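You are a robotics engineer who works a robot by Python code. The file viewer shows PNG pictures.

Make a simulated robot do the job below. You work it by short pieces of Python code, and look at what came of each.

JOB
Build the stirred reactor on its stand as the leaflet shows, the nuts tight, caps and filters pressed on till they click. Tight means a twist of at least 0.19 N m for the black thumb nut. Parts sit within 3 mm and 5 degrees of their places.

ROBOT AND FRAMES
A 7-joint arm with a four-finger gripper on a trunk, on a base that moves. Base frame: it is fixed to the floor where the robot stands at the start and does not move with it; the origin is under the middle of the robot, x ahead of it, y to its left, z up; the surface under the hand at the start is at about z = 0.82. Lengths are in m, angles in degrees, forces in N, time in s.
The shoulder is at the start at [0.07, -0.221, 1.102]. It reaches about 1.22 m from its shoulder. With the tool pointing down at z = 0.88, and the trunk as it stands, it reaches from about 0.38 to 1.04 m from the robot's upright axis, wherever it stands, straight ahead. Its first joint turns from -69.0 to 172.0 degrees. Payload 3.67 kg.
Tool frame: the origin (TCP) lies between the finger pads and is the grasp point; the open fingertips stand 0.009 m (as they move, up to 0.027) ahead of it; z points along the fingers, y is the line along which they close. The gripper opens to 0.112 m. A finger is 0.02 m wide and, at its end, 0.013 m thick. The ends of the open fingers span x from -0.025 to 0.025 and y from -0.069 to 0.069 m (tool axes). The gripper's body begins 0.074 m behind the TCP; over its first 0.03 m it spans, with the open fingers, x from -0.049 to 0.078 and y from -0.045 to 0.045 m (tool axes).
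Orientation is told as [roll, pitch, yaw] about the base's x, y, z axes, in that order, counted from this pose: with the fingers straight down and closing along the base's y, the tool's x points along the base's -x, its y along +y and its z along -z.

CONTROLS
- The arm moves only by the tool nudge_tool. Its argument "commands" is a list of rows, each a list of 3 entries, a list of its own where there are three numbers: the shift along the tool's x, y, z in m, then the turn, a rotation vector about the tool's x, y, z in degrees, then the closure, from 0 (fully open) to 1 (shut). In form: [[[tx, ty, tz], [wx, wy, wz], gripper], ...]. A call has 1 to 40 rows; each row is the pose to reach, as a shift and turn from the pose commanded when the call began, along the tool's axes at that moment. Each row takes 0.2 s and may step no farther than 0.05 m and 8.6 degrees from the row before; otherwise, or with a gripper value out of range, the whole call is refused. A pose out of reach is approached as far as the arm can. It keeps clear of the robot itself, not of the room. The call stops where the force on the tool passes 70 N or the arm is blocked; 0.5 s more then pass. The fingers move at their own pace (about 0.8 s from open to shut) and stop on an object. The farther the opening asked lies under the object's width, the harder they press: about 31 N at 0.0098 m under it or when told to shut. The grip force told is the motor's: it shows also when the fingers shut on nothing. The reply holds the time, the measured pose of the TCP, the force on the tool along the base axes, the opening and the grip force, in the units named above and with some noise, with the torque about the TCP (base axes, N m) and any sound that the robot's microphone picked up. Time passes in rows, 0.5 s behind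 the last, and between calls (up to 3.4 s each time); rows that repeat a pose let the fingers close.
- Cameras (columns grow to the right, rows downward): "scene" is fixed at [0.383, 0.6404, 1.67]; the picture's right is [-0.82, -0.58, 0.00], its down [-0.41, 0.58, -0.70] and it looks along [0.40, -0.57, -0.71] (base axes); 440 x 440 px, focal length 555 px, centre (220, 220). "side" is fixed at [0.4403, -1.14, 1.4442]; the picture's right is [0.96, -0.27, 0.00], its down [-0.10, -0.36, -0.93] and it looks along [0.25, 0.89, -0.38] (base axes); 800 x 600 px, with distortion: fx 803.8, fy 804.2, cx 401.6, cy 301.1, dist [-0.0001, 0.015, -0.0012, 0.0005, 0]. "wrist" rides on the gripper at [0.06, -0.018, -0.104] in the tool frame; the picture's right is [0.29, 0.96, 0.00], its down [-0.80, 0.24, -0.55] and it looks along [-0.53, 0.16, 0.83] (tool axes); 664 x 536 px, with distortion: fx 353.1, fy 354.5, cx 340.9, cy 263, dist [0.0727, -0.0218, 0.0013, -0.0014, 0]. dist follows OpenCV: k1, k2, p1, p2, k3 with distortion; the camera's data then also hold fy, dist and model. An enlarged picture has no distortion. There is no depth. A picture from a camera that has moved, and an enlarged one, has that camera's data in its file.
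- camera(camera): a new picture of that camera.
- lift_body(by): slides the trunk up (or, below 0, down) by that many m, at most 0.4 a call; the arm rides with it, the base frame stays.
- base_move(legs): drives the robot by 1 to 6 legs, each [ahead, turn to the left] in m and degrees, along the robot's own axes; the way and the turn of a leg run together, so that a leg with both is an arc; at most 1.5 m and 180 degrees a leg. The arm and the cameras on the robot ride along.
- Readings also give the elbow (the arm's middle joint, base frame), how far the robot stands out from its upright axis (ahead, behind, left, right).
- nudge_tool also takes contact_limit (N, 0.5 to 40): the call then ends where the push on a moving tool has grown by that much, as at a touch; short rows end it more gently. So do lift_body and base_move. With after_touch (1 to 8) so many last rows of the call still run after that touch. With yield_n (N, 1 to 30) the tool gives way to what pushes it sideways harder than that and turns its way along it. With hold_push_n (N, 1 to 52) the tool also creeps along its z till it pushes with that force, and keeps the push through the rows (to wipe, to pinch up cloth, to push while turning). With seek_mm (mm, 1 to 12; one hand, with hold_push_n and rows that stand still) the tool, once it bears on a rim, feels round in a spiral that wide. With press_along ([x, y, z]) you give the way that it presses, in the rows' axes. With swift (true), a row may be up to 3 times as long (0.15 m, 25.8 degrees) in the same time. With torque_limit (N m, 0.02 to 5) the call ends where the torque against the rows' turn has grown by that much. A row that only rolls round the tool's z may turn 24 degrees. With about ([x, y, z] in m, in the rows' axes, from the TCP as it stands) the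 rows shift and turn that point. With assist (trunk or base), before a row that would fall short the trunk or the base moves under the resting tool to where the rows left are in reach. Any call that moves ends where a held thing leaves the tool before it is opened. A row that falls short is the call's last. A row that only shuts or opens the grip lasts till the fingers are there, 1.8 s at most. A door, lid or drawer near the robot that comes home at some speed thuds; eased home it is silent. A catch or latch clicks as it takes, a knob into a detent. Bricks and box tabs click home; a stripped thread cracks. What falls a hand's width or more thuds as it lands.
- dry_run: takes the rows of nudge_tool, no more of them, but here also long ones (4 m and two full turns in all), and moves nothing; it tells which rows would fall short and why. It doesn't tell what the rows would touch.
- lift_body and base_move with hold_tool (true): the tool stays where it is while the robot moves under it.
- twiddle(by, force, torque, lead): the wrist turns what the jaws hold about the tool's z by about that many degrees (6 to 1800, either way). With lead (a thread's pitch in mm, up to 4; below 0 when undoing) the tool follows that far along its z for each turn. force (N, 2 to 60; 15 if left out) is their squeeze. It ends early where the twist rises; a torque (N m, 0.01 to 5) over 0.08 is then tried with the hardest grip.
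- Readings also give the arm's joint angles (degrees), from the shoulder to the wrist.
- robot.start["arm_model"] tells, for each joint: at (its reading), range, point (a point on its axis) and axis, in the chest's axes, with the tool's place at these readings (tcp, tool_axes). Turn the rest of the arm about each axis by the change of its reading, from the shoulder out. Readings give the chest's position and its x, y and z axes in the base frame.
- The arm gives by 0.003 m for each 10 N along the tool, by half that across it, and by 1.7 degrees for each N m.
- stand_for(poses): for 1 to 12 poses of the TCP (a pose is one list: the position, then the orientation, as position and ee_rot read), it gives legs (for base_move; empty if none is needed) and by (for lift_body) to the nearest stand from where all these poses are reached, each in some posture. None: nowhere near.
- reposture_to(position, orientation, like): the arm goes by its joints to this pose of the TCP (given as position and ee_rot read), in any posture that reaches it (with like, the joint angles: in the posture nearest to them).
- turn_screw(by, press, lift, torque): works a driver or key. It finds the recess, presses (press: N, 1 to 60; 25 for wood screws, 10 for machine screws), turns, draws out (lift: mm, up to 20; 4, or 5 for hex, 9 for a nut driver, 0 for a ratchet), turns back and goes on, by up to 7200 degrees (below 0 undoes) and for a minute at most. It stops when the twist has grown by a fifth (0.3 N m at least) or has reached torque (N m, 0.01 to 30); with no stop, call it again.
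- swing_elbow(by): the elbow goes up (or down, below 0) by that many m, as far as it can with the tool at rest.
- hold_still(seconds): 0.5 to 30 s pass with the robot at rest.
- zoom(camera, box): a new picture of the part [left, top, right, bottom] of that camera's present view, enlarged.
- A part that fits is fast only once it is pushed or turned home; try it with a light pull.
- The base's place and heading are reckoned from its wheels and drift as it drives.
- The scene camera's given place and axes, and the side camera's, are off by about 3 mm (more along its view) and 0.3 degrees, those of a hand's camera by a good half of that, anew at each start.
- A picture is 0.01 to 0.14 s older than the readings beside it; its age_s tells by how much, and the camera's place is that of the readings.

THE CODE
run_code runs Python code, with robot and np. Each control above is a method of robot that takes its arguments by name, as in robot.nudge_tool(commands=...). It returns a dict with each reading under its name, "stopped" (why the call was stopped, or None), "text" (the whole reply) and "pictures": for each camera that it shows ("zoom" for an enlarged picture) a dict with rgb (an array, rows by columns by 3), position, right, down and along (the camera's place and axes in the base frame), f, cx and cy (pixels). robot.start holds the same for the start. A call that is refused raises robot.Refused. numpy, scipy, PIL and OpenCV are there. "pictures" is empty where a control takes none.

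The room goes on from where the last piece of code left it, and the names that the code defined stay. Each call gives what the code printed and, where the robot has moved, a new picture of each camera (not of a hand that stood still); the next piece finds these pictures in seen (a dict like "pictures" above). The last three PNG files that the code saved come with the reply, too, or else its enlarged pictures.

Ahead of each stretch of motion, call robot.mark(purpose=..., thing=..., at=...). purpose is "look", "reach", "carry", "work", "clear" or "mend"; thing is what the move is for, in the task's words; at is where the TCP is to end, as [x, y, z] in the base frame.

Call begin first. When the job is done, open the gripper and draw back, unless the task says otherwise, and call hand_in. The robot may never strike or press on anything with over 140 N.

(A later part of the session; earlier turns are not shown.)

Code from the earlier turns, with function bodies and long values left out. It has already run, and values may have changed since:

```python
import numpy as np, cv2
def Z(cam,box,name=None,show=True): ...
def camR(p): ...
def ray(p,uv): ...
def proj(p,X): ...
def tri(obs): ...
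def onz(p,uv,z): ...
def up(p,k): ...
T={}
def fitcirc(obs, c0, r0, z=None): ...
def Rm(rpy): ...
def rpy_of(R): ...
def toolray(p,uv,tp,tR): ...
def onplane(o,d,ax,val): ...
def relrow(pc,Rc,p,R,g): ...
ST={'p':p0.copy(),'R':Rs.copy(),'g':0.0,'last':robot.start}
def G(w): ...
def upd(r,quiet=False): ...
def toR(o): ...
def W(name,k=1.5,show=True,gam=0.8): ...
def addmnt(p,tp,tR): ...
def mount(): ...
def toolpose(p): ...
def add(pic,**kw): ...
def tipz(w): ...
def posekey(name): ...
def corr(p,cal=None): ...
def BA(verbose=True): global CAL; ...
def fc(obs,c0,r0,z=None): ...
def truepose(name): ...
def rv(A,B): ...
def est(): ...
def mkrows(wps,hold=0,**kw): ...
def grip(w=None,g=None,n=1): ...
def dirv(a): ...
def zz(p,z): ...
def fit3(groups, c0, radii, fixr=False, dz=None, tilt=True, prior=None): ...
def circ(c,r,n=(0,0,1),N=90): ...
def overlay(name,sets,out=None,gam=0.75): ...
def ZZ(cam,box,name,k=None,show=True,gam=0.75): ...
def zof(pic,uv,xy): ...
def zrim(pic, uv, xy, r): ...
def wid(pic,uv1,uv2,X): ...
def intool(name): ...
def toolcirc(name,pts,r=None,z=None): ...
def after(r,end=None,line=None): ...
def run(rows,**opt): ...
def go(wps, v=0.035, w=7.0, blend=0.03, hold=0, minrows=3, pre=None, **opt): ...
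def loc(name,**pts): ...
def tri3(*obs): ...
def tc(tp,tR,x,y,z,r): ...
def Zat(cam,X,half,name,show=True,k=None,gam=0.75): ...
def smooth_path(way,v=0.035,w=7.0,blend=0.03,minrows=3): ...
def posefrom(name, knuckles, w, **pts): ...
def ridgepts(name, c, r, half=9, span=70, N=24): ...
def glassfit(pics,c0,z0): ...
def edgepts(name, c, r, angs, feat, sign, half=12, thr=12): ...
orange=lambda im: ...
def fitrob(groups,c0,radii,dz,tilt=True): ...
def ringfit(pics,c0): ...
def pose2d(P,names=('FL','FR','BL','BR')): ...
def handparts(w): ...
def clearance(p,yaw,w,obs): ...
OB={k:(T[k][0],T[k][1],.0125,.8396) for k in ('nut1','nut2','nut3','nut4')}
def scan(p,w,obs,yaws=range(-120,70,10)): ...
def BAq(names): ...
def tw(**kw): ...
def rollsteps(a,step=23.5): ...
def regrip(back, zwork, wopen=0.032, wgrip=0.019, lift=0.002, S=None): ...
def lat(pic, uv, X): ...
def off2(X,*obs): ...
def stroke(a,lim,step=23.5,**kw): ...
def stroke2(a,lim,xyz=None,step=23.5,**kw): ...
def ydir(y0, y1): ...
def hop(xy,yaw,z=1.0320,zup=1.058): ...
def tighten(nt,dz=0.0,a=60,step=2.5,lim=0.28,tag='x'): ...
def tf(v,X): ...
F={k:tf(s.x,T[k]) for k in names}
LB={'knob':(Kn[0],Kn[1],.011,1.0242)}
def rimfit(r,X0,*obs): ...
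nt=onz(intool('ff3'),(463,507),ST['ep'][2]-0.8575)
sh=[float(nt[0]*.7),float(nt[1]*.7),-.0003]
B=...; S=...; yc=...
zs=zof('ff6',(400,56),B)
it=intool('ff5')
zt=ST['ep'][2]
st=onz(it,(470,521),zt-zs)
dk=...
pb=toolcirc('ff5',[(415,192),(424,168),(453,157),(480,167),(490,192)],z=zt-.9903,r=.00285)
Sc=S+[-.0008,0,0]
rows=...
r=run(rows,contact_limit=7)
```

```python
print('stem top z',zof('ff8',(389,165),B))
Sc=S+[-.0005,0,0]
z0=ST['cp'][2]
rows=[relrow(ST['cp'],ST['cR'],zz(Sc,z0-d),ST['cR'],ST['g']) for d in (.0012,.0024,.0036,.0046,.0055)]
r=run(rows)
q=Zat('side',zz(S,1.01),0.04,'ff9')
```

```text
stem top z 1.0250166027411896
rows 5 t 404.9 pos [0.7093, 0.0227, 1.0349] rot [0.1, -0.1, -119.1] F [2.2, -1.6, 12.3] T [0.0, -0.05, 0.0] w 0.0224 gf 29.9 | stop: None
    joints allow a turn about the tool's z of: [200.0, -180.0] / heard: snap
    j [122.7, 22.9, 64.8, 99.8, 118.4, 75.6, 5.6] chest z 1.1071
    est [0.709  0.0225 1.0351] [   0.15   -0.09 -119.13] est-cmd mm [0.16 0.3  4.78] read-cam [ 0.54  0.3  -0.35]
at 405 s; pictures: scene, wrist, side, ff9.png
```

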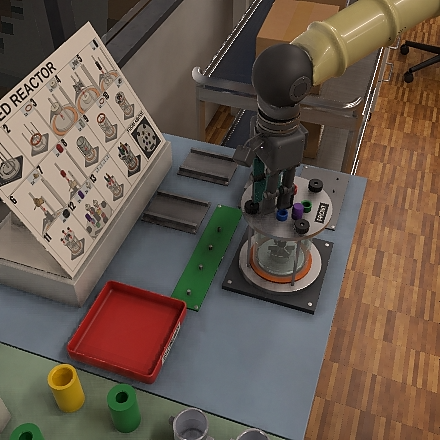

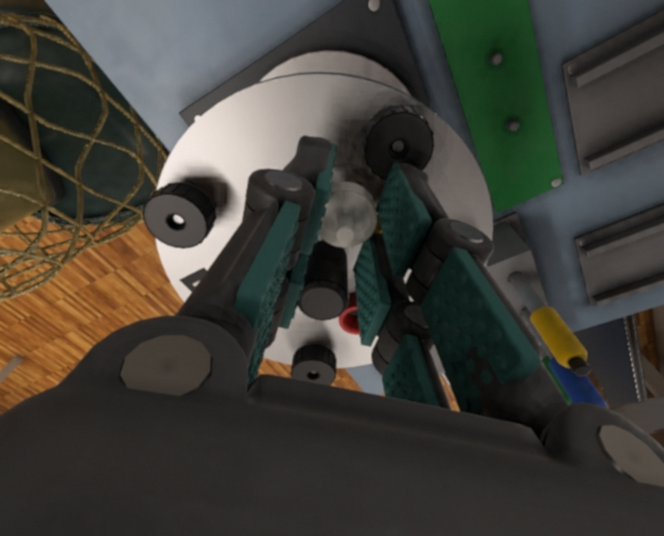

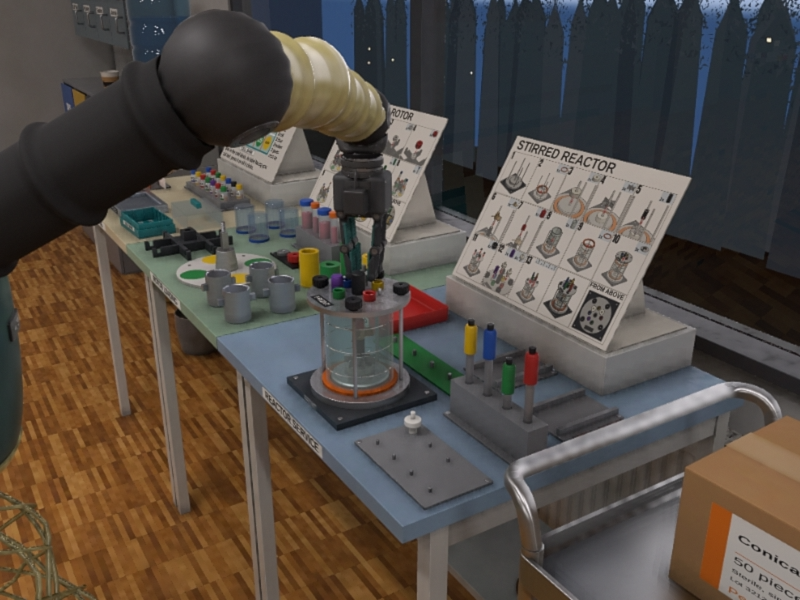

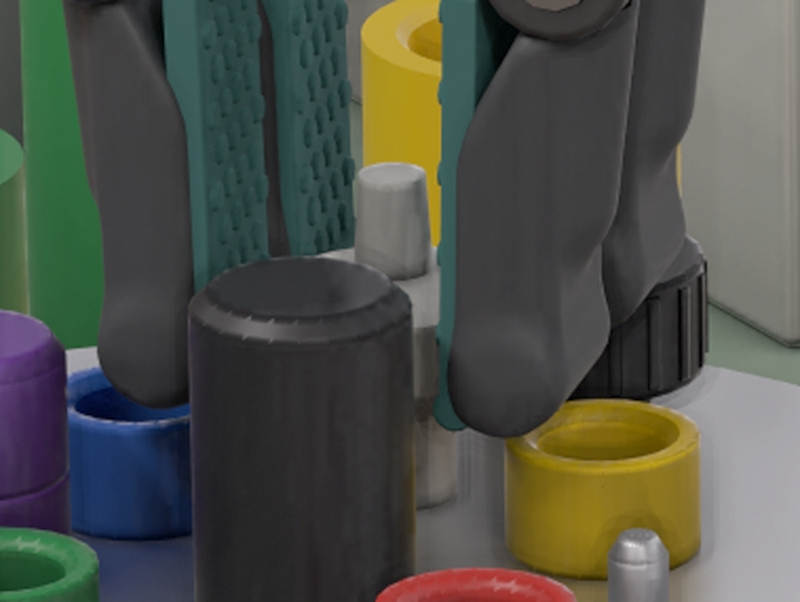

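```python
rows=[relrow(ST['cp'],ST['cR'],zz(Sc,z),ST['cR'],ST['g']) for z in (1.033,1.0355,1.0368,1.0374)]
r=run(rows)
q=Zat('side',zz(S,1.01),0.04,'ff10')
PF=zz(OB['filt1'][:2],0.8695)
scan(PF,0.033,{k:v for k,v in OB.items() if k!='filt1'},yaws=range(-60,30,10))
```

```text
rows 4 t 405.8 pos [0.7096, 0.0227, 1.0349] rot [-0.2, -0.3, -119.1] F [-1.7, 0.1, -2.1] T [0.05, 0.02, -0.01] w 0.0224 gf 29.9 | stop: None
    joints allow a turn about the tool's z of: [200.0, -180.0]
    j [122.7, 23.0, 64.8, 99.7, 118.6, 75.7, 5.5] chest z 1.1068
    est [0.7092 0.0224 1.0347] [  -0.17   -0.16 -119.15] est-cmd mm [ 0.31  0.19 -2.69] read-cam [0.83 0.52 0.38]
-60:1(reactor) -50:14(reactor) -40:28(reactor) -30:28(reactor) -20:26(reactor) -10:27(reactor) 0:30(reactor) 10:34(reactor) 20:35(reactor)
at 406 s; pictures: scene, wrist, side, ff10.png
```

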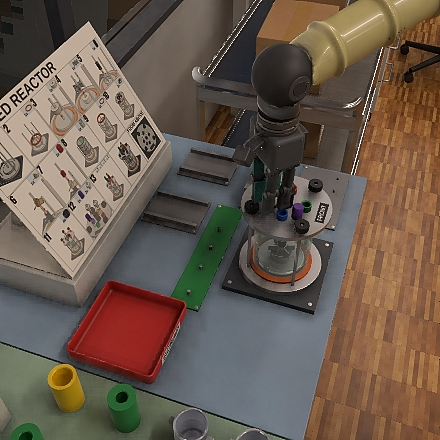

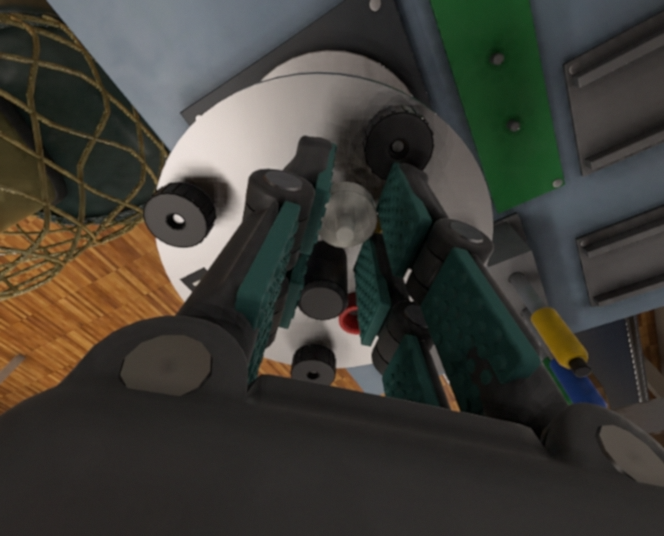

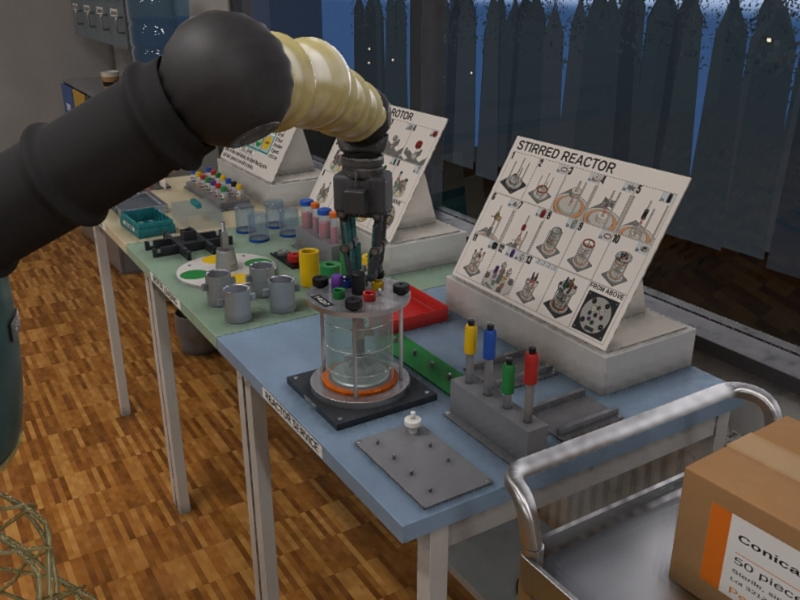

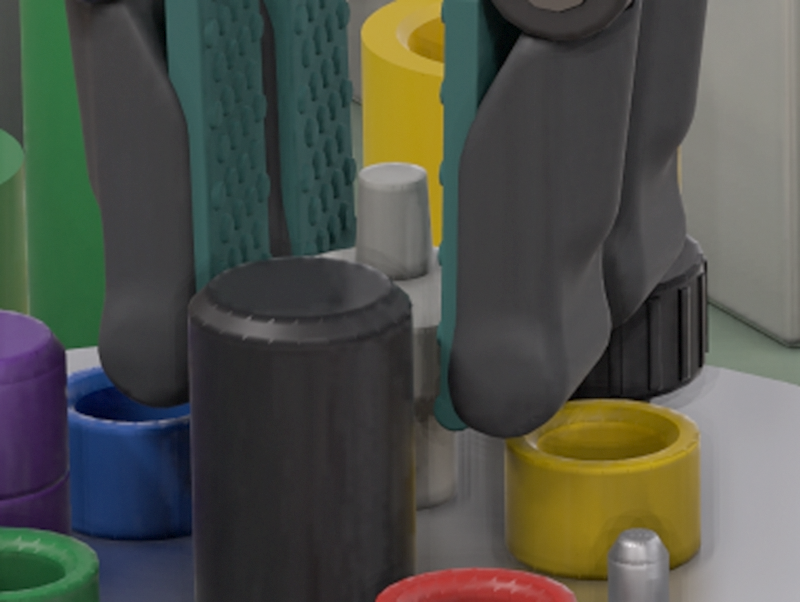

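```python
robot.mark(purpose='clear',thing='white filter',at=[float(Sc[0]),float(Sc[1]),1.06])
r=go([(zz(Sc,1.044),yc,G(.027)),(zz(Sc,1.060),yc,None)],v=0.012,pre=0.027,minrows=2)
robot.mark(purpose='reach',thing='white filter',at=[float(x) for x in PF])
wps=[([0.713,0.0,1.072],-108,G(.033)),([0.737,-0.163,1.065],-45,None),(zz(PF,0.97),-28.5,None),(zz(PF,0.91),-28.5,None),(PF+[0,0,.016],-28.5,None),(PF+[0,0,.005],-28.5,None),(PF,-28.5,None)]
r=go(wps,v=0.030,w=8.2,blend=0.02)
q=ZZ('wrist',[280,150,420,280],'ff11')
```

```text
rows 6 t 407.7 pos [0.709, 0.0225, 1.0603] rot [-0.2, -0.2, -119.1] F [-0.2, -0.4, 0.5] T [0.0, 0.02, -0.01] w 0.0274 gf 0.1 | stop: None
    joints allow a turn about the tool's z of: [200.0, -180.0]
    j [123.9, 23.1, 65.7, 98.8, 120.0, 77.5, 4.8] chest z 1.107
    est [0.7083 0.0219 1.0604] [  -0.19   -0.14 -119.25] est-cmd mm [-0.59 -0.32  0.45] read-cam [ 1.44  1.14 -0.29]
rows 20 t 412.2 pos [0.7348, -0.1602, 0.8685] rot [0.0, 0.2, -28.4] F [0.3, -0.6, 0.6] T [-0.02, 0.01, -0.01] w 0.033 gf 0.1 | stop: None
    joints allow a turn about the tool's z of: [300.0, -80.0]
    j [105.5, 41.9, 67.3, 104.7, 98.5, 75.6, -92.2] chest z 1.1094
    est [ 0.7351 -0.1609  0.8687] [ -0.15   0.22 -28.35] est-cmd mm [-0.56 -0.28 -0.83] read-cam [-0.52  1.4  -0.33]
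at 412 s; pictures: scene, wrist, side, ff11.png
```

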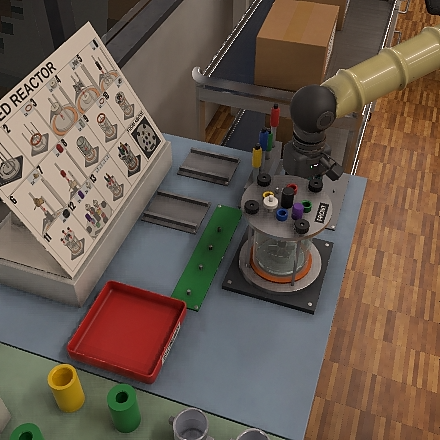

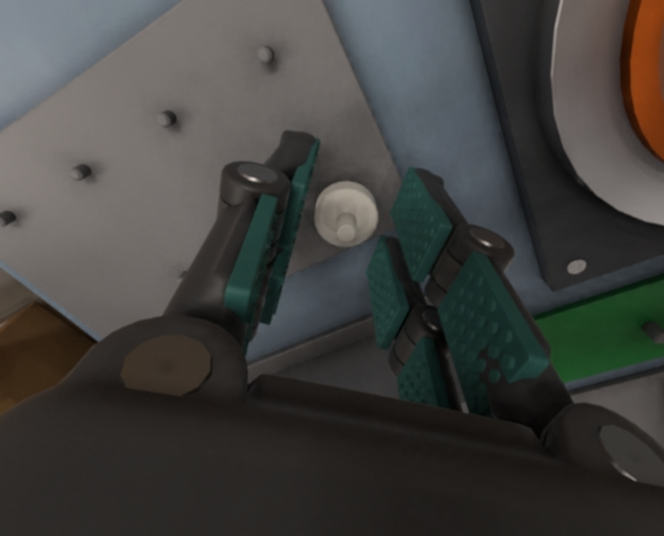

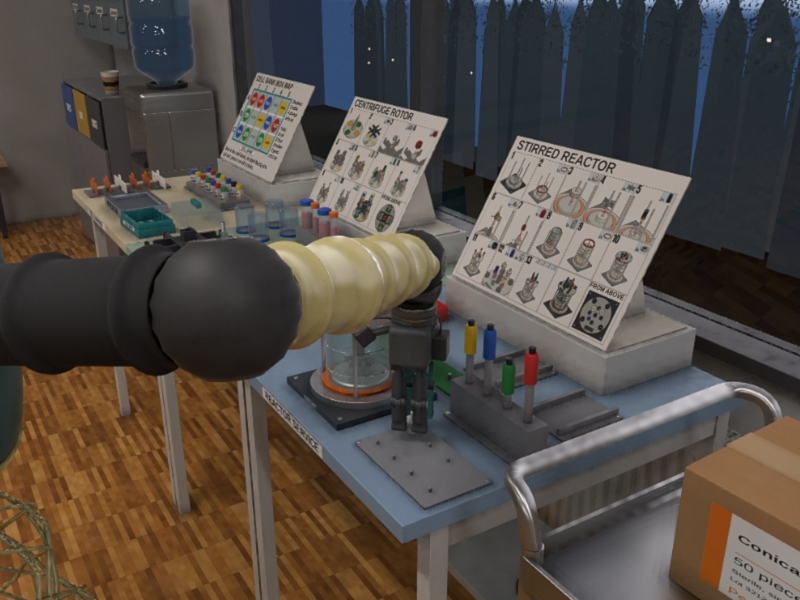

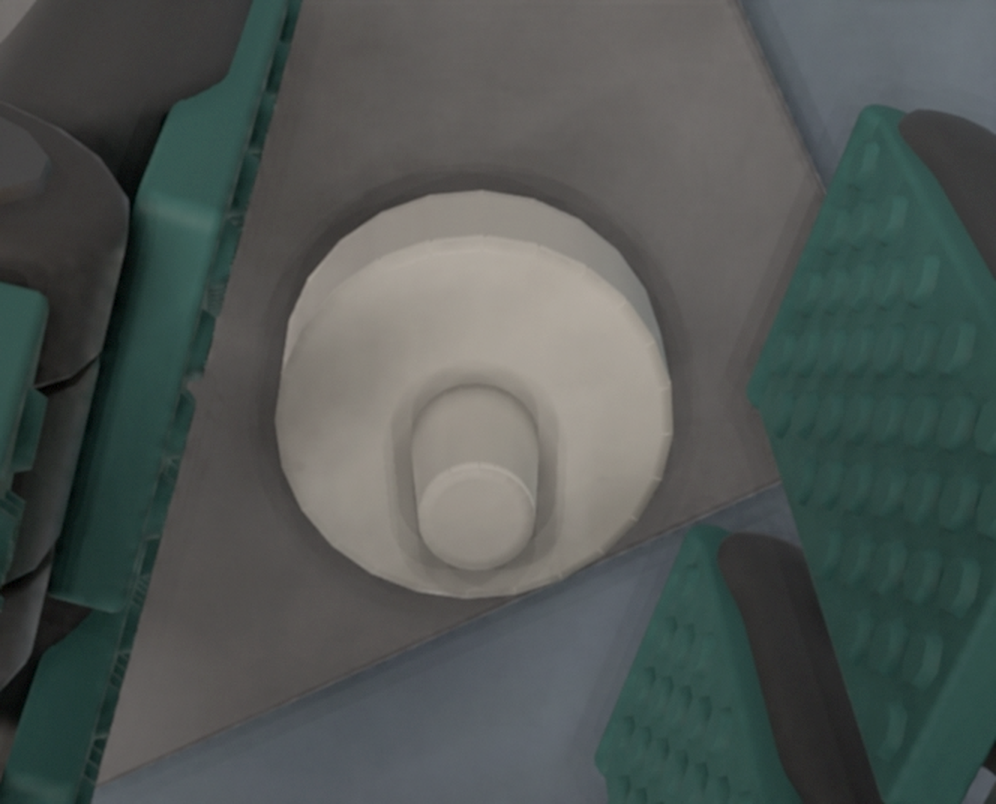

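```python
nt=onz(intool('ff11'),(476,517),ST['ep'][2]-0.8575); print('stem in tool',nt)
sh=[float(nt[0]*.7),float(nt[1]*.7),-.0002]
r=run([[sh,[0,0,0],G(.012)]])
zc=ST['ep'][2]
if 0.020<r['width']<0.0245:
    OB.pop('filt1',None)
    LB['fL']=(F['LpL'][0],F['LpL'][1],.01235,1.0125)
    S=zz(F['LpR'],0); B=zz(S,1.0008); H=zz(S,1.0535); yc=-28.5
    scan(zz(S,1.0353),0.0222,LB,yaws=range(-34,-22,2))
    robot.mark(purpose='carry',thing='white filter',at=[float(S[0]),float(S[1]),1.0353])
    r=go([(zz(ST['cp'],0.97),yc,None),(zz(ST['cp'],1.080),yc,None),(zz(S,1.082),yc,None),(H+[0,0,.010],yc,None),(H+[0,0,.003],yc,None),(H,yc,None)],v=0.032,blend=0.022)
    q=ZZ('wrist',[280,150,420,280],'ff12')
    q=Zat('side',zz(S,1.015),0.04,'ff13')
    q=Zat('scene',zz(S,1.015),0.04,'ff14')
```

```text
stem in tool [-0.0004  0.0005  0.0112]
rows 1 t 412.7 pos [0.7358, -0.1612, 0.8693] rot [0.1, 0.3, -28.4] F [-2.2, -0.1, 0.7] T [0.0, 0.07, 0.02] w 0.0224 gf 27.9 | stop: None
    joints allow a turn about the tool's z of: [300.0, -80.0]
    j [105.5, 41.8, 67.4, 104.5, 98.6, 75.6, -92.4] chest z 1.1094
    est [ 0.7361 -0.1609  0.8694] [  0.05   0.42 -28.41] est-cmd mm [ 0.05 -0.47 -0.31] read-cam [-0.54 -0.53 -0.18]
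-34:1(knob) -32:1(fL) -30:1(fL) -28:1(fL) -26:1(fL) -24:1(knob)
rows 17 t 416.4 pos [0.722, -0.0237, 1.0526] rot [0.0, 0.2, -28.4] F [0.2, 0.0, -0.7] T [0.01, -0.01, -0.02] w 0.0224 gf 27.0 | stop: None
    joints allow a turn about the tool's z of: [290.0, -90.0]
    j [115.8, 29.6, 74.9, 99.4, 112.0, 85.0, -85.8] chest z 1.1067
    est [ 0.7229 -0.0235  1.0529] [ -0.01   0.2  -28.37] est-cmd mm [ 0.71  0.55 -0.56] read-cam [-1.85 -0.5  -0.69]
at 416 s; pictures: scene, wrist, side, ff12.png, ff13.png, ff14.png
```

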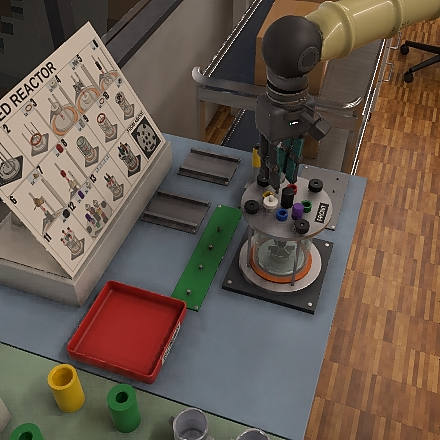

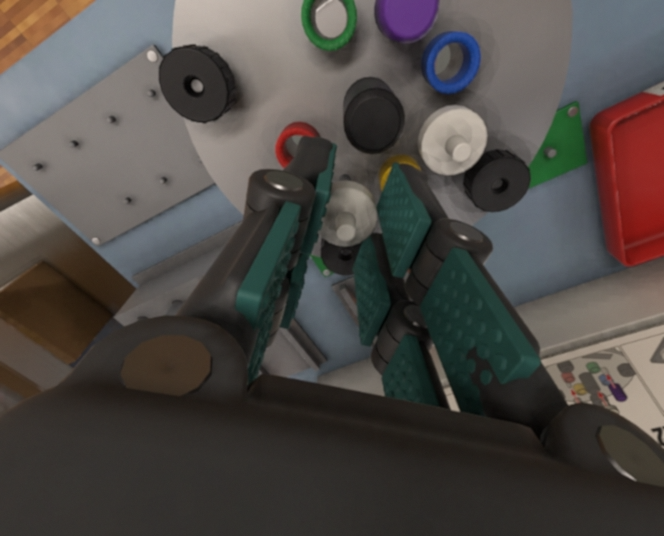

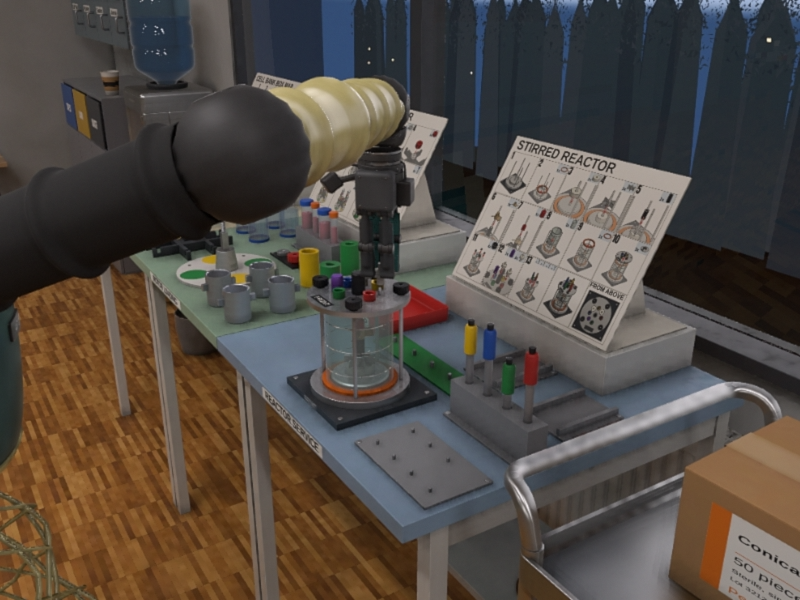

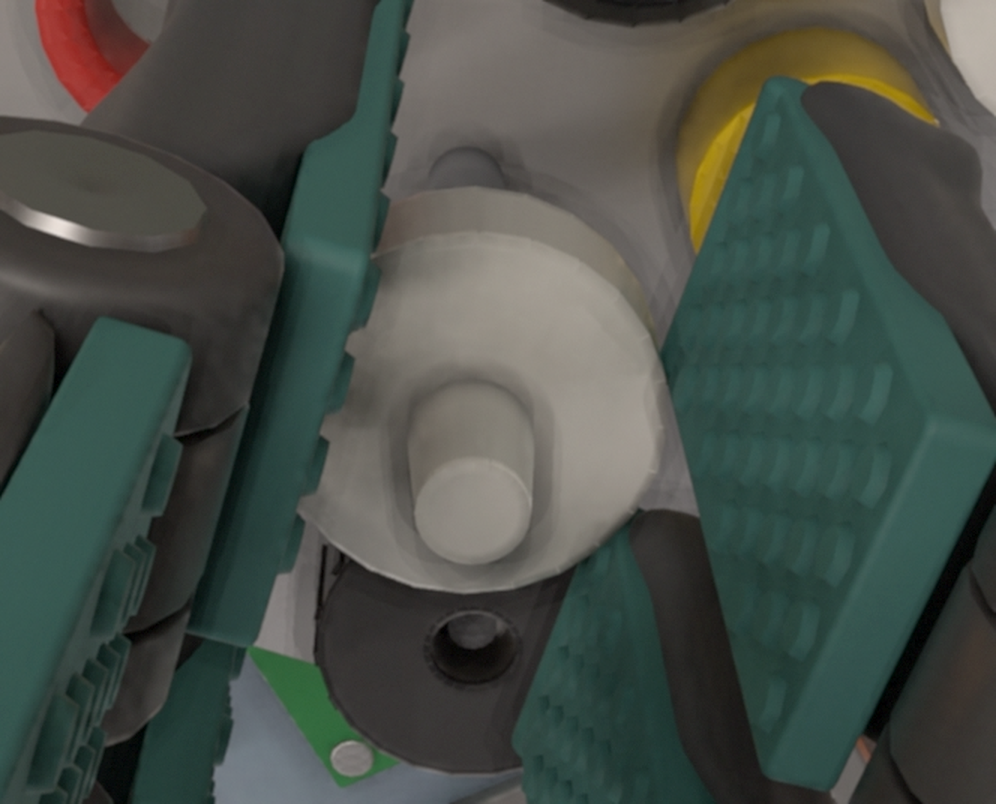

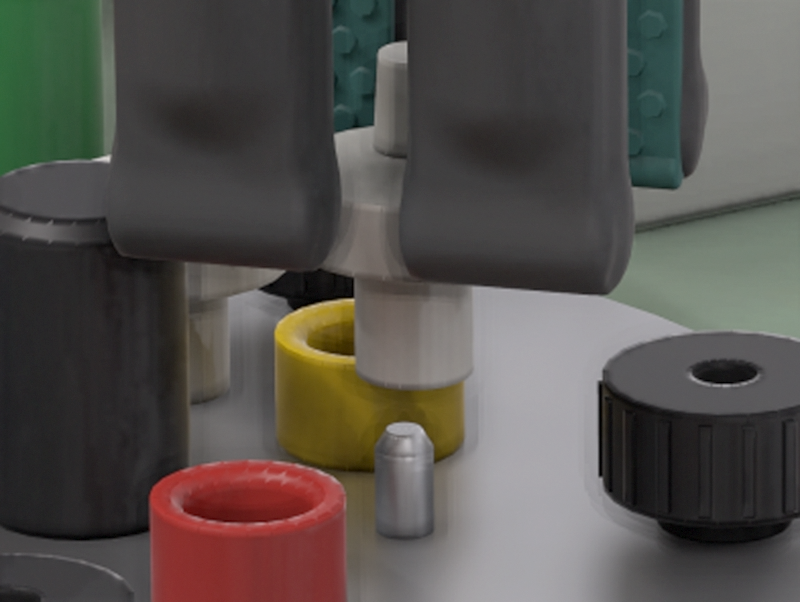

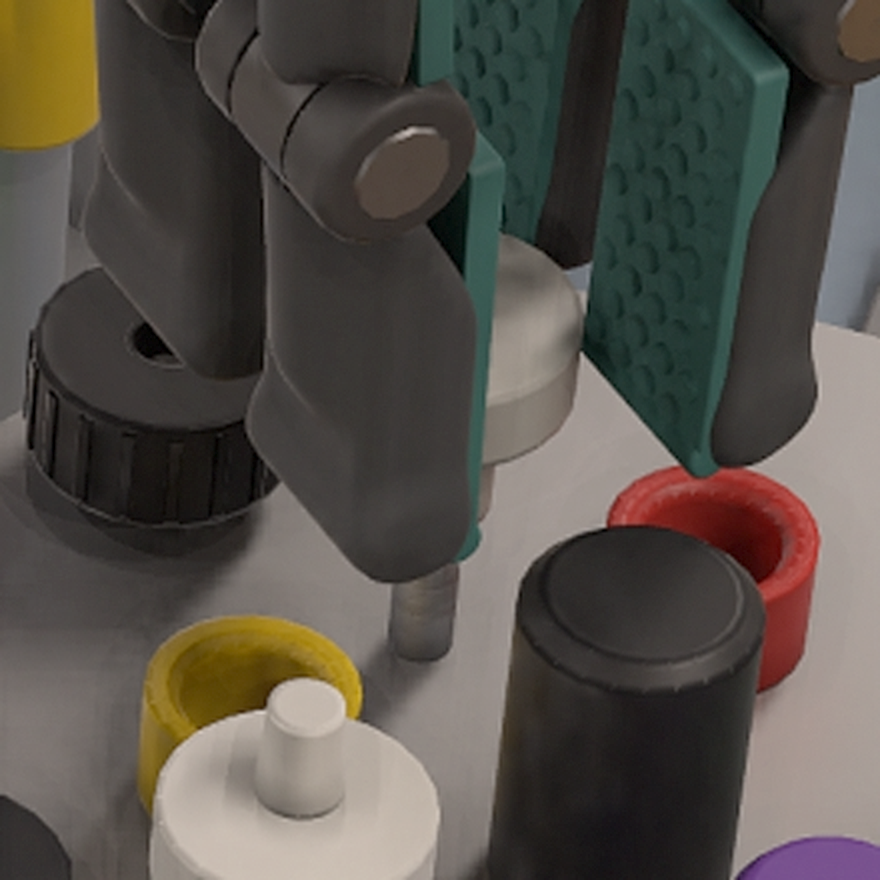

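```python
a1=lat('ff13',(414,360),B); a2=lat('ff13',(405,480),B); print('side rel',a1[0],(a1[1]-a2[1])*1000)
b1=lat('ff14',(493,490),B); b2=lat('ff14',(423,620),B); print('scene rel',b1[0],(b1[1]-.0058-b2[1])*1000)
print('foot z',zrim('ff13',(414,391),B,.0058))
zt=ST['ep'][2]
dk=toolcirc('ff12',[(372,256),(420,237),(475,231),(540,245),(600,280),(662,400),(640,505),(580,563),(470,592),(370,566),(305,517)],r=.01225)
pb=toolcirc('ff12',[(429,182),(440,158),(467,147),(494,157),(504,182)],z=zt-.9903,r=.00285)
rel=ST['eR']@np.array([dk[0]-pb[0],dk[1]-pb[1],0]); print('wrist rel',rel*1000)
print(np.linalg.solve([a1[0],b1[0]],[(a1[1]-a2[1])*1000,(b1[1]-.0058-b2[1])*1000]))
```

```text
side rel [ 0.9696 -0.2447] 1.04103175320349
scene rel [-0.8933 -0.4494] -0.7615669024583587
foot z 1.0073898622179194
in tool mm [ 0.67 -0.27 21.04 12.25] rms 0.12
in tool mm [ 0.59  0.09 62.64  2.85] rms 0.04
wrist rel [-0.24   -0.2734  0.0003]
[ 0.9998 -0.2927]
at 416 s; pictures: none, as the robot has not moved
```

```python
Sc=S+[-.0003,.0003,0]
robot.mark(purpose='work',thing='white filter',at=[float(Sc[0]),float(Sc[1]),1.0353])
rows=[relrow(ST['cp'],ST['cR'],zz(Sc,z),ST['cR'],ST['g']) for z in (1.052,1.049,1.0465,1.044,1.0415,1.039,1.0372,1.0358)]
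r=run(rows,contact_limit=7)
print(ST['cp'])
q=Zat('side',zz(S,1.01),0.04,'ff15')
q=Zat('scene',zz(S,1.01),0.04,'ff16')
```

```text
rows 8 t 418.4 pos [0.7233, -0.0243, 1.0371] rot [0.1, 0.2, -28.4] F [-0.1, 0.0, 3.4] T [0.04, 0.02, -0.02] w 0.0224 gf 26.8 | stop: None
    joints allow a turn about the tool's z of: [290.0, -90.0]
    j [115.0, 29.7, 74.3, 100.1, 111.1, 83.8, -85.4] chest z 1.1068
    est [ 0.7226 -0.0245  1.0372] [ -0.03   0.17 -28.41] est-cmd mm [ 0.67 -0.81  1.41] read-cam [ 1.44  0.41 -0.21]
[ 0.7219 -0.0237  1.0358]
at 418 s; pictures: scene, wrist, side, ff15.png, ff16.png
```

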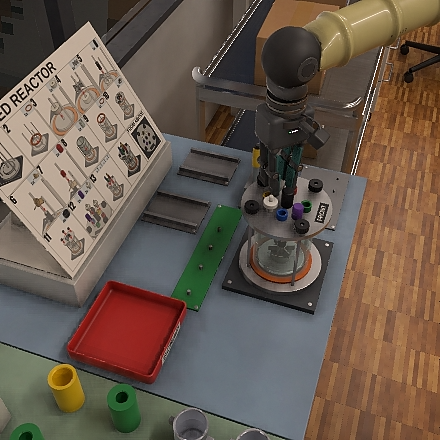

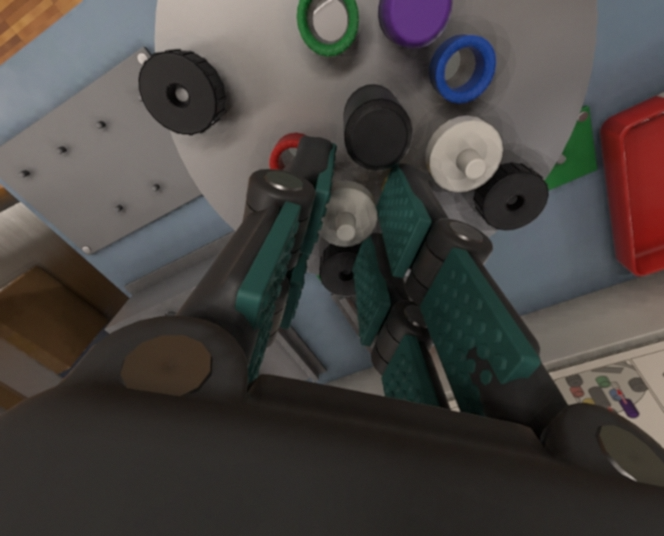

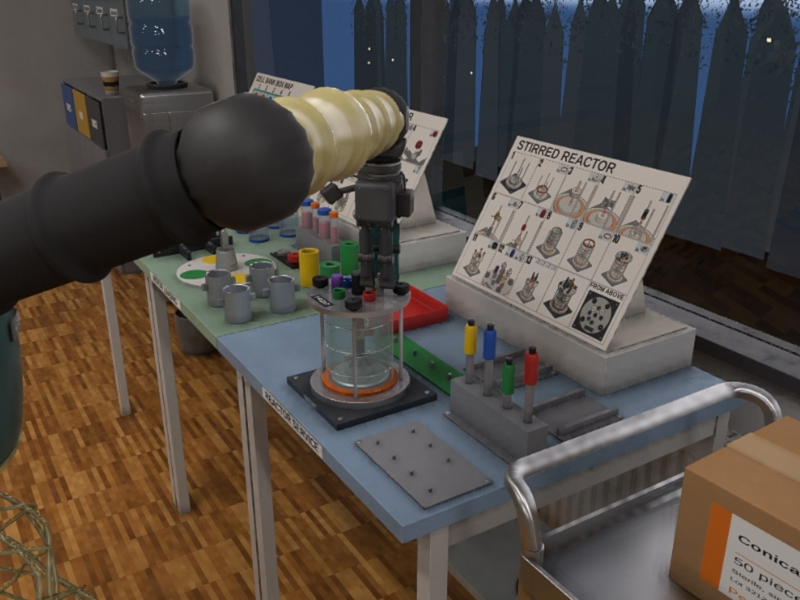

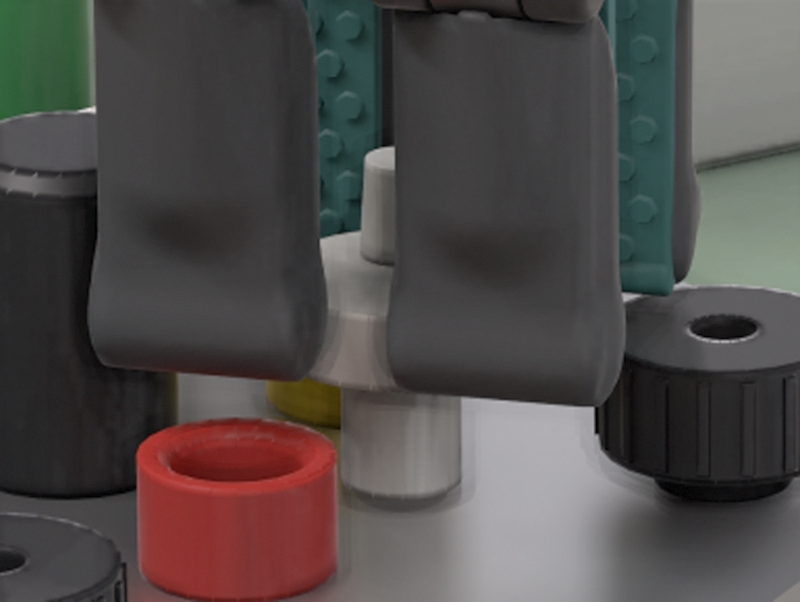

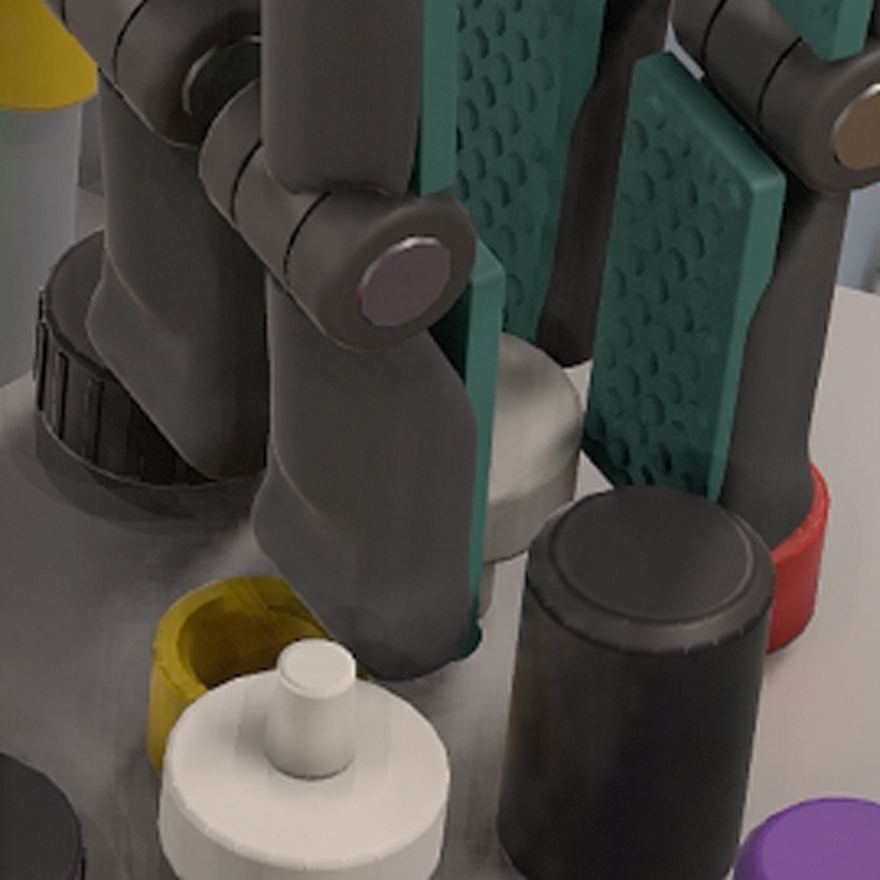

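```python
print('foot z',zrim('ff15',(401,501),B,.0058))
z0=ST['cp'][2]
rows=[relrow(ST['cp'],ST['cR'],zz(Sc,z0-d),ST['cR'],ST['g']) for d in (.0012,.0024,.0036,.0048)]
r=run(rows)
q=Zat('side',zz(S,1.01),0.04,'ff17')
```

```text
foot z 0.9910322996397629
rows 4 t 419.4 pos [0.7232, -0.0242, 1.0358] rot [0.1, 0.1, -28.4] F [1.1, 0.0, 11.6] T [0.0, 0.0, 0.02] w 0.0224 gf 26.7 | stop: None
    joints allow a turn about the tool's z of: [290.0, -90.0] / heard: snap
    j [115.0, 29.7, 74.2, 100.2, 110.9, 83.6, -85.3] chest z 1.1075
    est [ 0.7221 -0.0238  1.0355] [  0.12   0.12 -28.34] est-cmd mm [ 0.24 -0.07  4.51] read-cam [ 2.1  -0.86  0.59]
at 419 s; pictures: scene, wrist, side, ff17.png
```

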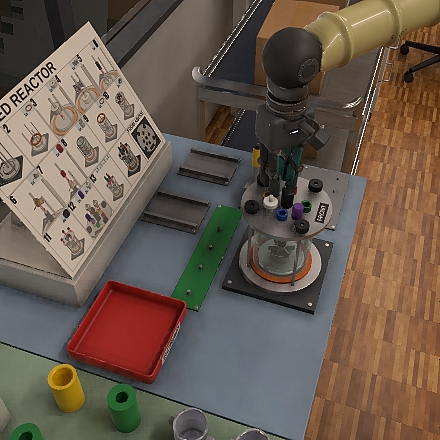

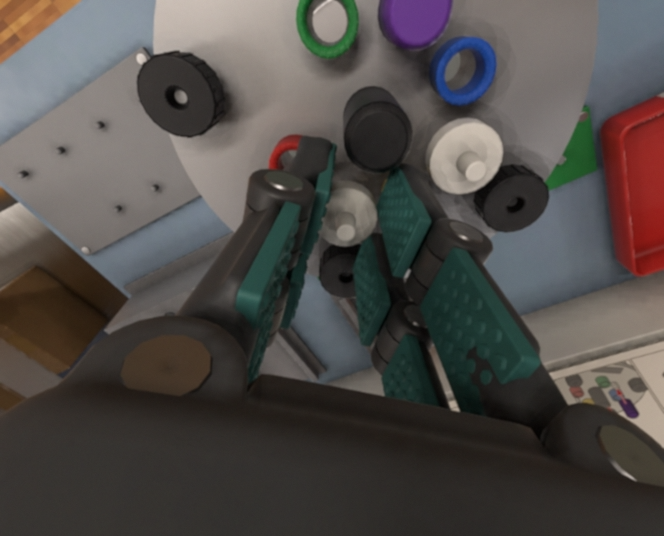

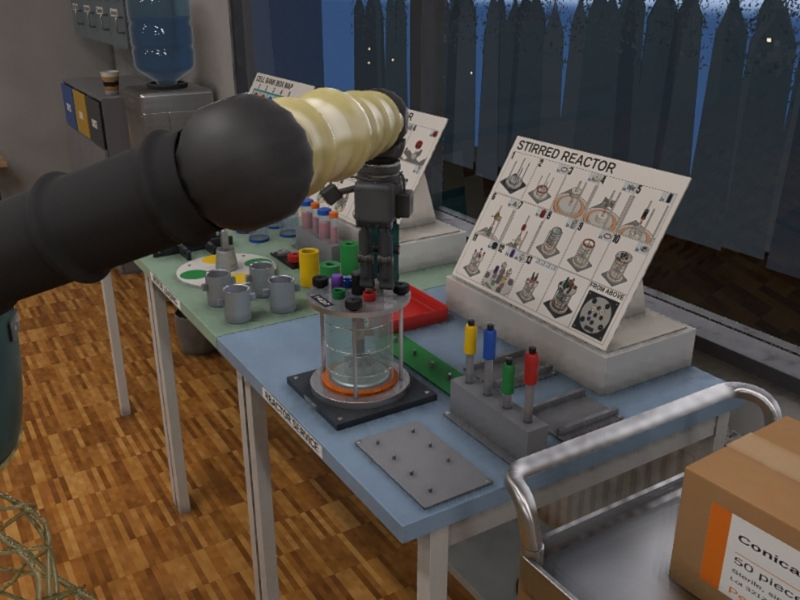

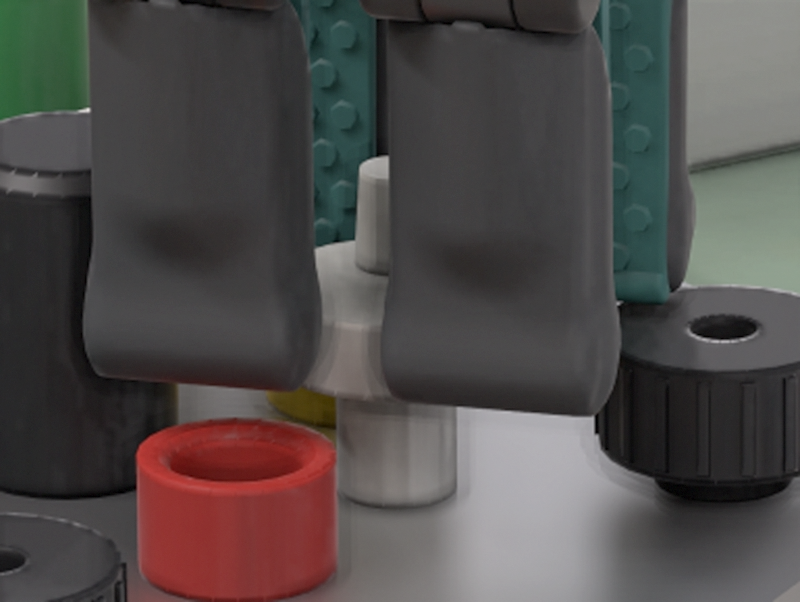

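```python
rows=[relrow(ST['cp'],ST['cR'],zz(Sc,z),ST['cR'],ST['g']) for z in (1.0338,1.0362,1.0375,1.0382)]
r=run(rows)
pm=(T['yel_top']+T['red_top'])/2; pm[2]=0.925
q=Zat('side',pm,0.125,'pr1')
q=Zat('scene',pm,0.10,'pr2')
q=ZZ('side',[505,272,560,335],'t_l')
print([ (k,T[k]) for k in T if k.endswith('_top')])
```

```text
rows 4 t 420.3 pos [0.7234, -0.0241, 1.0358] rot [0.0, 0.4, -28.4] F [-1.2, 2.1, -4.6] T [0.03, 0.0, -0.01] w 0.0224 gf 26.7 | stop: None
    joints allow a turn about the tool's z of: [290.0, -90.0]
    j [115.0, 29.7, 74.2, 100.2, 111.1, 83.8, -85.4] chest z 1.1081
    est [ 0.7225 -0.0241  1.0358] [  0.05   0.25 -28.43] est-cmd mm [ 0.55 -0.37 -2.42] read-cam [ 1.88 -0.06  0.05]
[('shaft_top', array([ 0.6919, -0.0087,  0.9404])), ('FL_top', array([0.6405, 0.0327, 1.0026])), ('BL_top', array([0.7334, 0.0426, 1.0027])), ('FR_top', array([ 0.6705, -0.071 ,  1.0026])), ('white_top', array([0.7944, 0.1508, 0.8375])), ('rush_top', array([0.8127, 0.0885, 0.8393])), ('sleeve_top', array([0.8279, 0.0358, 0.8534])), ('prop_top', array([ 0.831 , -0.0045,  0.8392])), ('knob_top', array([0.6289, 0.1821, 0.8711])), ('yel_top', array([ 0.8317, -0.1328,  0.9807])), ('blu_top', array([ 0.844 , -0.1757,  0.9906])), ('grn_top', array([ 0.8562, -0.2189,  0.9556])), ('red_top', array([ 0.8688, -0.2619,  0.9905])), ('redcap_top', array([ 0.8572, -0.0665,  0.8395])), ('BR_top', array([ 0.7544, -0.0296,  1.0024]))]
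at 420 s; pictures: scene, wrist, side, pr1.png, pr2.png, t_l.png
```

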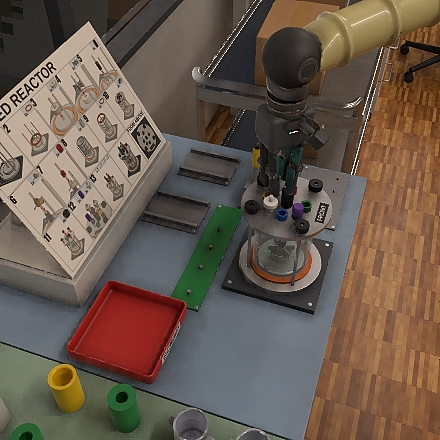

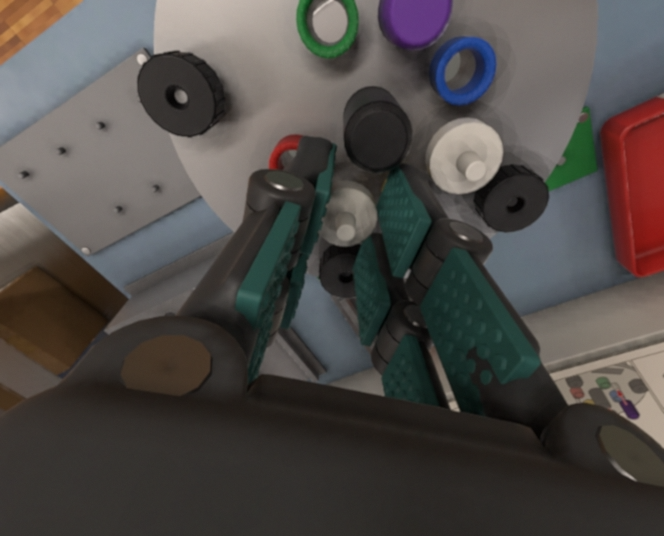

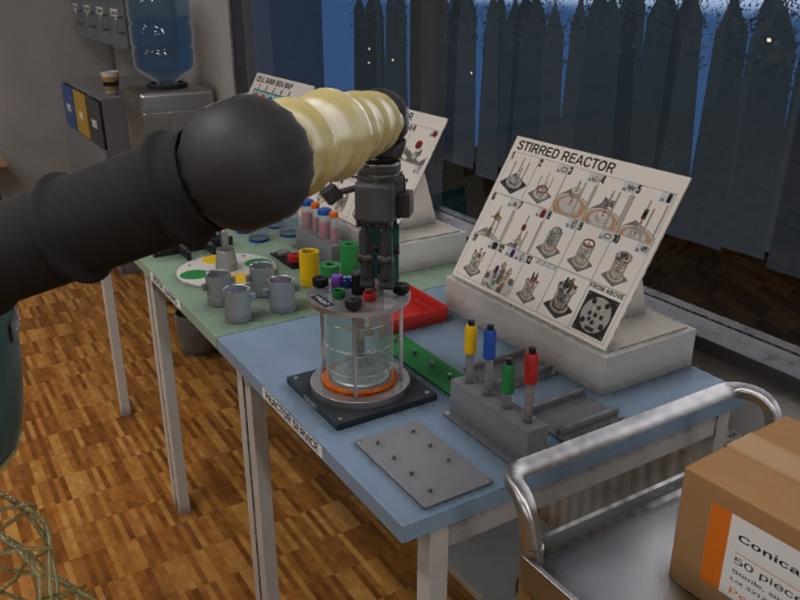

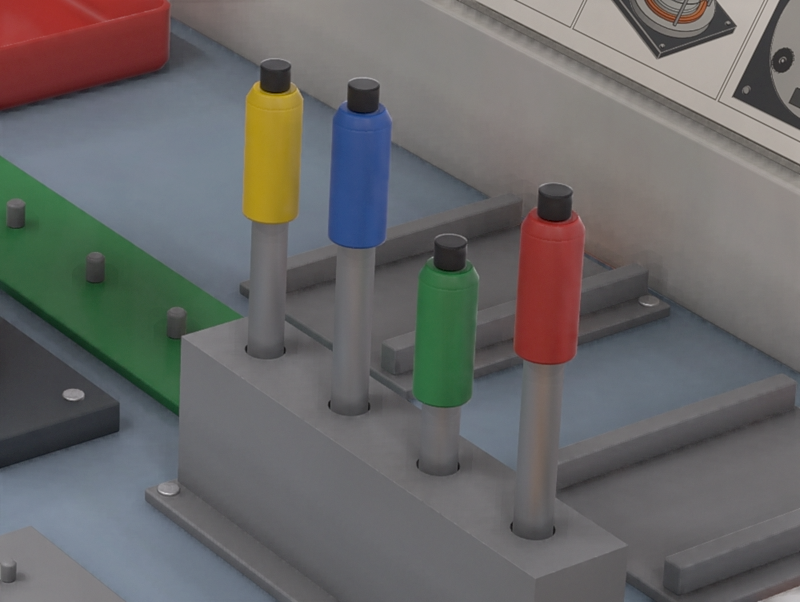

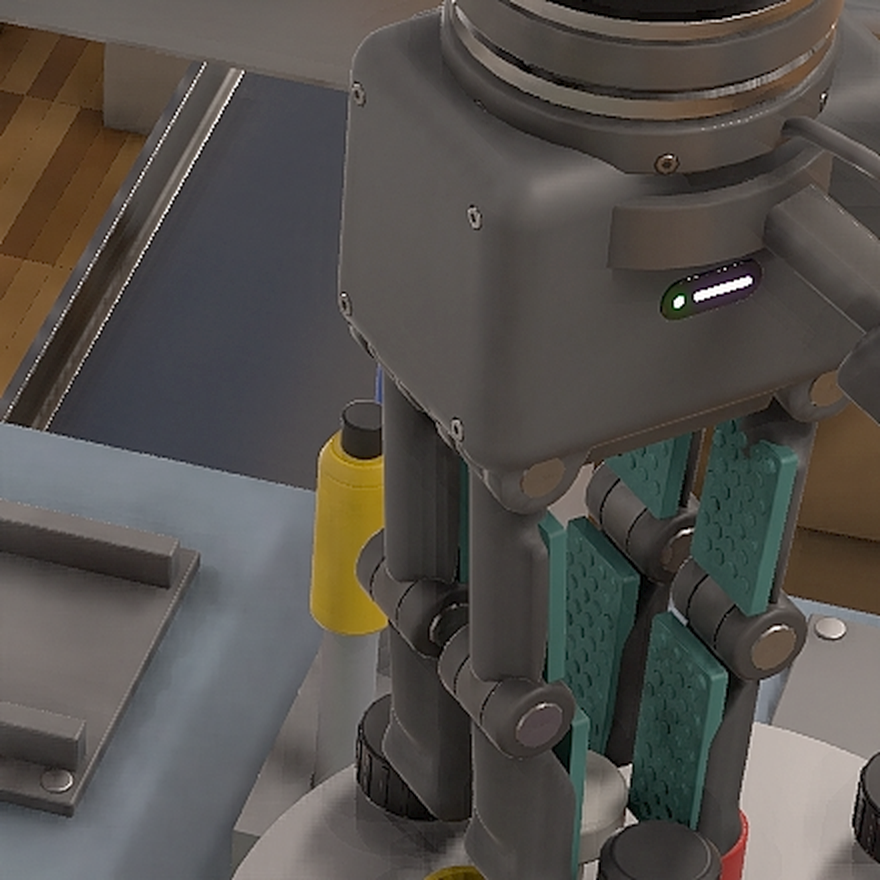

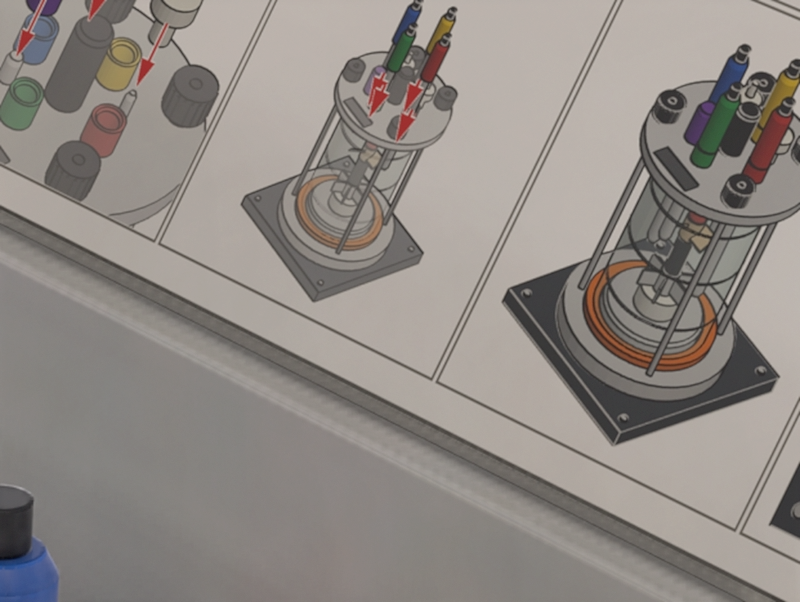

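```python
pts={'yel':dict(top=(275,64),hb=(272,222),sh=(274,112),hole=(266,351),l=(244,200),r=(299,200)),
'blu':dict(top=(363,83),hb=(358,248),sh=(361,133),hole=(350,407),l=(330,220),r=(387,220)),
'grn':dict(top=(451,240),hb=(444,407),sh=(448,290),hole=(438,465),l=(415,380),r=(474,380)),
'red':dict(top=(555,190),hb=(546,365),sh=(551,243),hole=(533,529),l=(515,330),r=(579,330))}
for k,d in pts.items():
    X=T[k+'_top']; zt=zof('pr1',d['top'],X)
    print(k,'top',round(zt,4),'shoulder',round(zrim('pr1',d['sh'],X,.0095),4),'handle bottom',round(zrim('pr1',d['hb'],X,.0095),4),'block',round(zof('pr1',d['hole'],X),4),'d',round(wid('pr1',d['l'],d['r'],zz(X,.94)),4),'lat top/hole mm',round(lat('pr1',d['top'],X)[1]*1000,2),round(lat('pr1',d['hole'],X)[1]*1000,2))
q=Zat('side',T['grn_top']-[0,0,.035],0.06,'pr3')
scan(zz(T['grn_top'],0.954),0.028,{k:v for k,v in OB.items() if k!='grn'},yaws=range(-100,-45,5))
```

```text
yel top 0.9804 shoulder 0.9679 handle bottom 0.9293 block 0.8777 d 0.0177 lat top/hole mm -0.28 0.1
blu top 0.9904 shoulder 0.9779 handle bottom 0.9387 block 0.8777 d 0.0177 lat top/hole mm -0.05 0.48
grn top 0.9556 shoulder 0.9435 handle bottom 0.9037 block 0.8783 d 0.0177 lat top/hole mm 0.46 0.35
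red top 0.9901 shoulder 0.9777 handle bottom 0.9383 block 0.8779 d 0.0186 lat top/hole mm 0.24 0.49
-100:3(blu) -95:5(blu) -90:7(red) -85:10(red) -80:12(red) -75:14(red) -70:13(blu) -65:10(blu) -60:8(blu) -55:6(blu) -50:4(blu)
at 420 s; pictures: pr3.png
```

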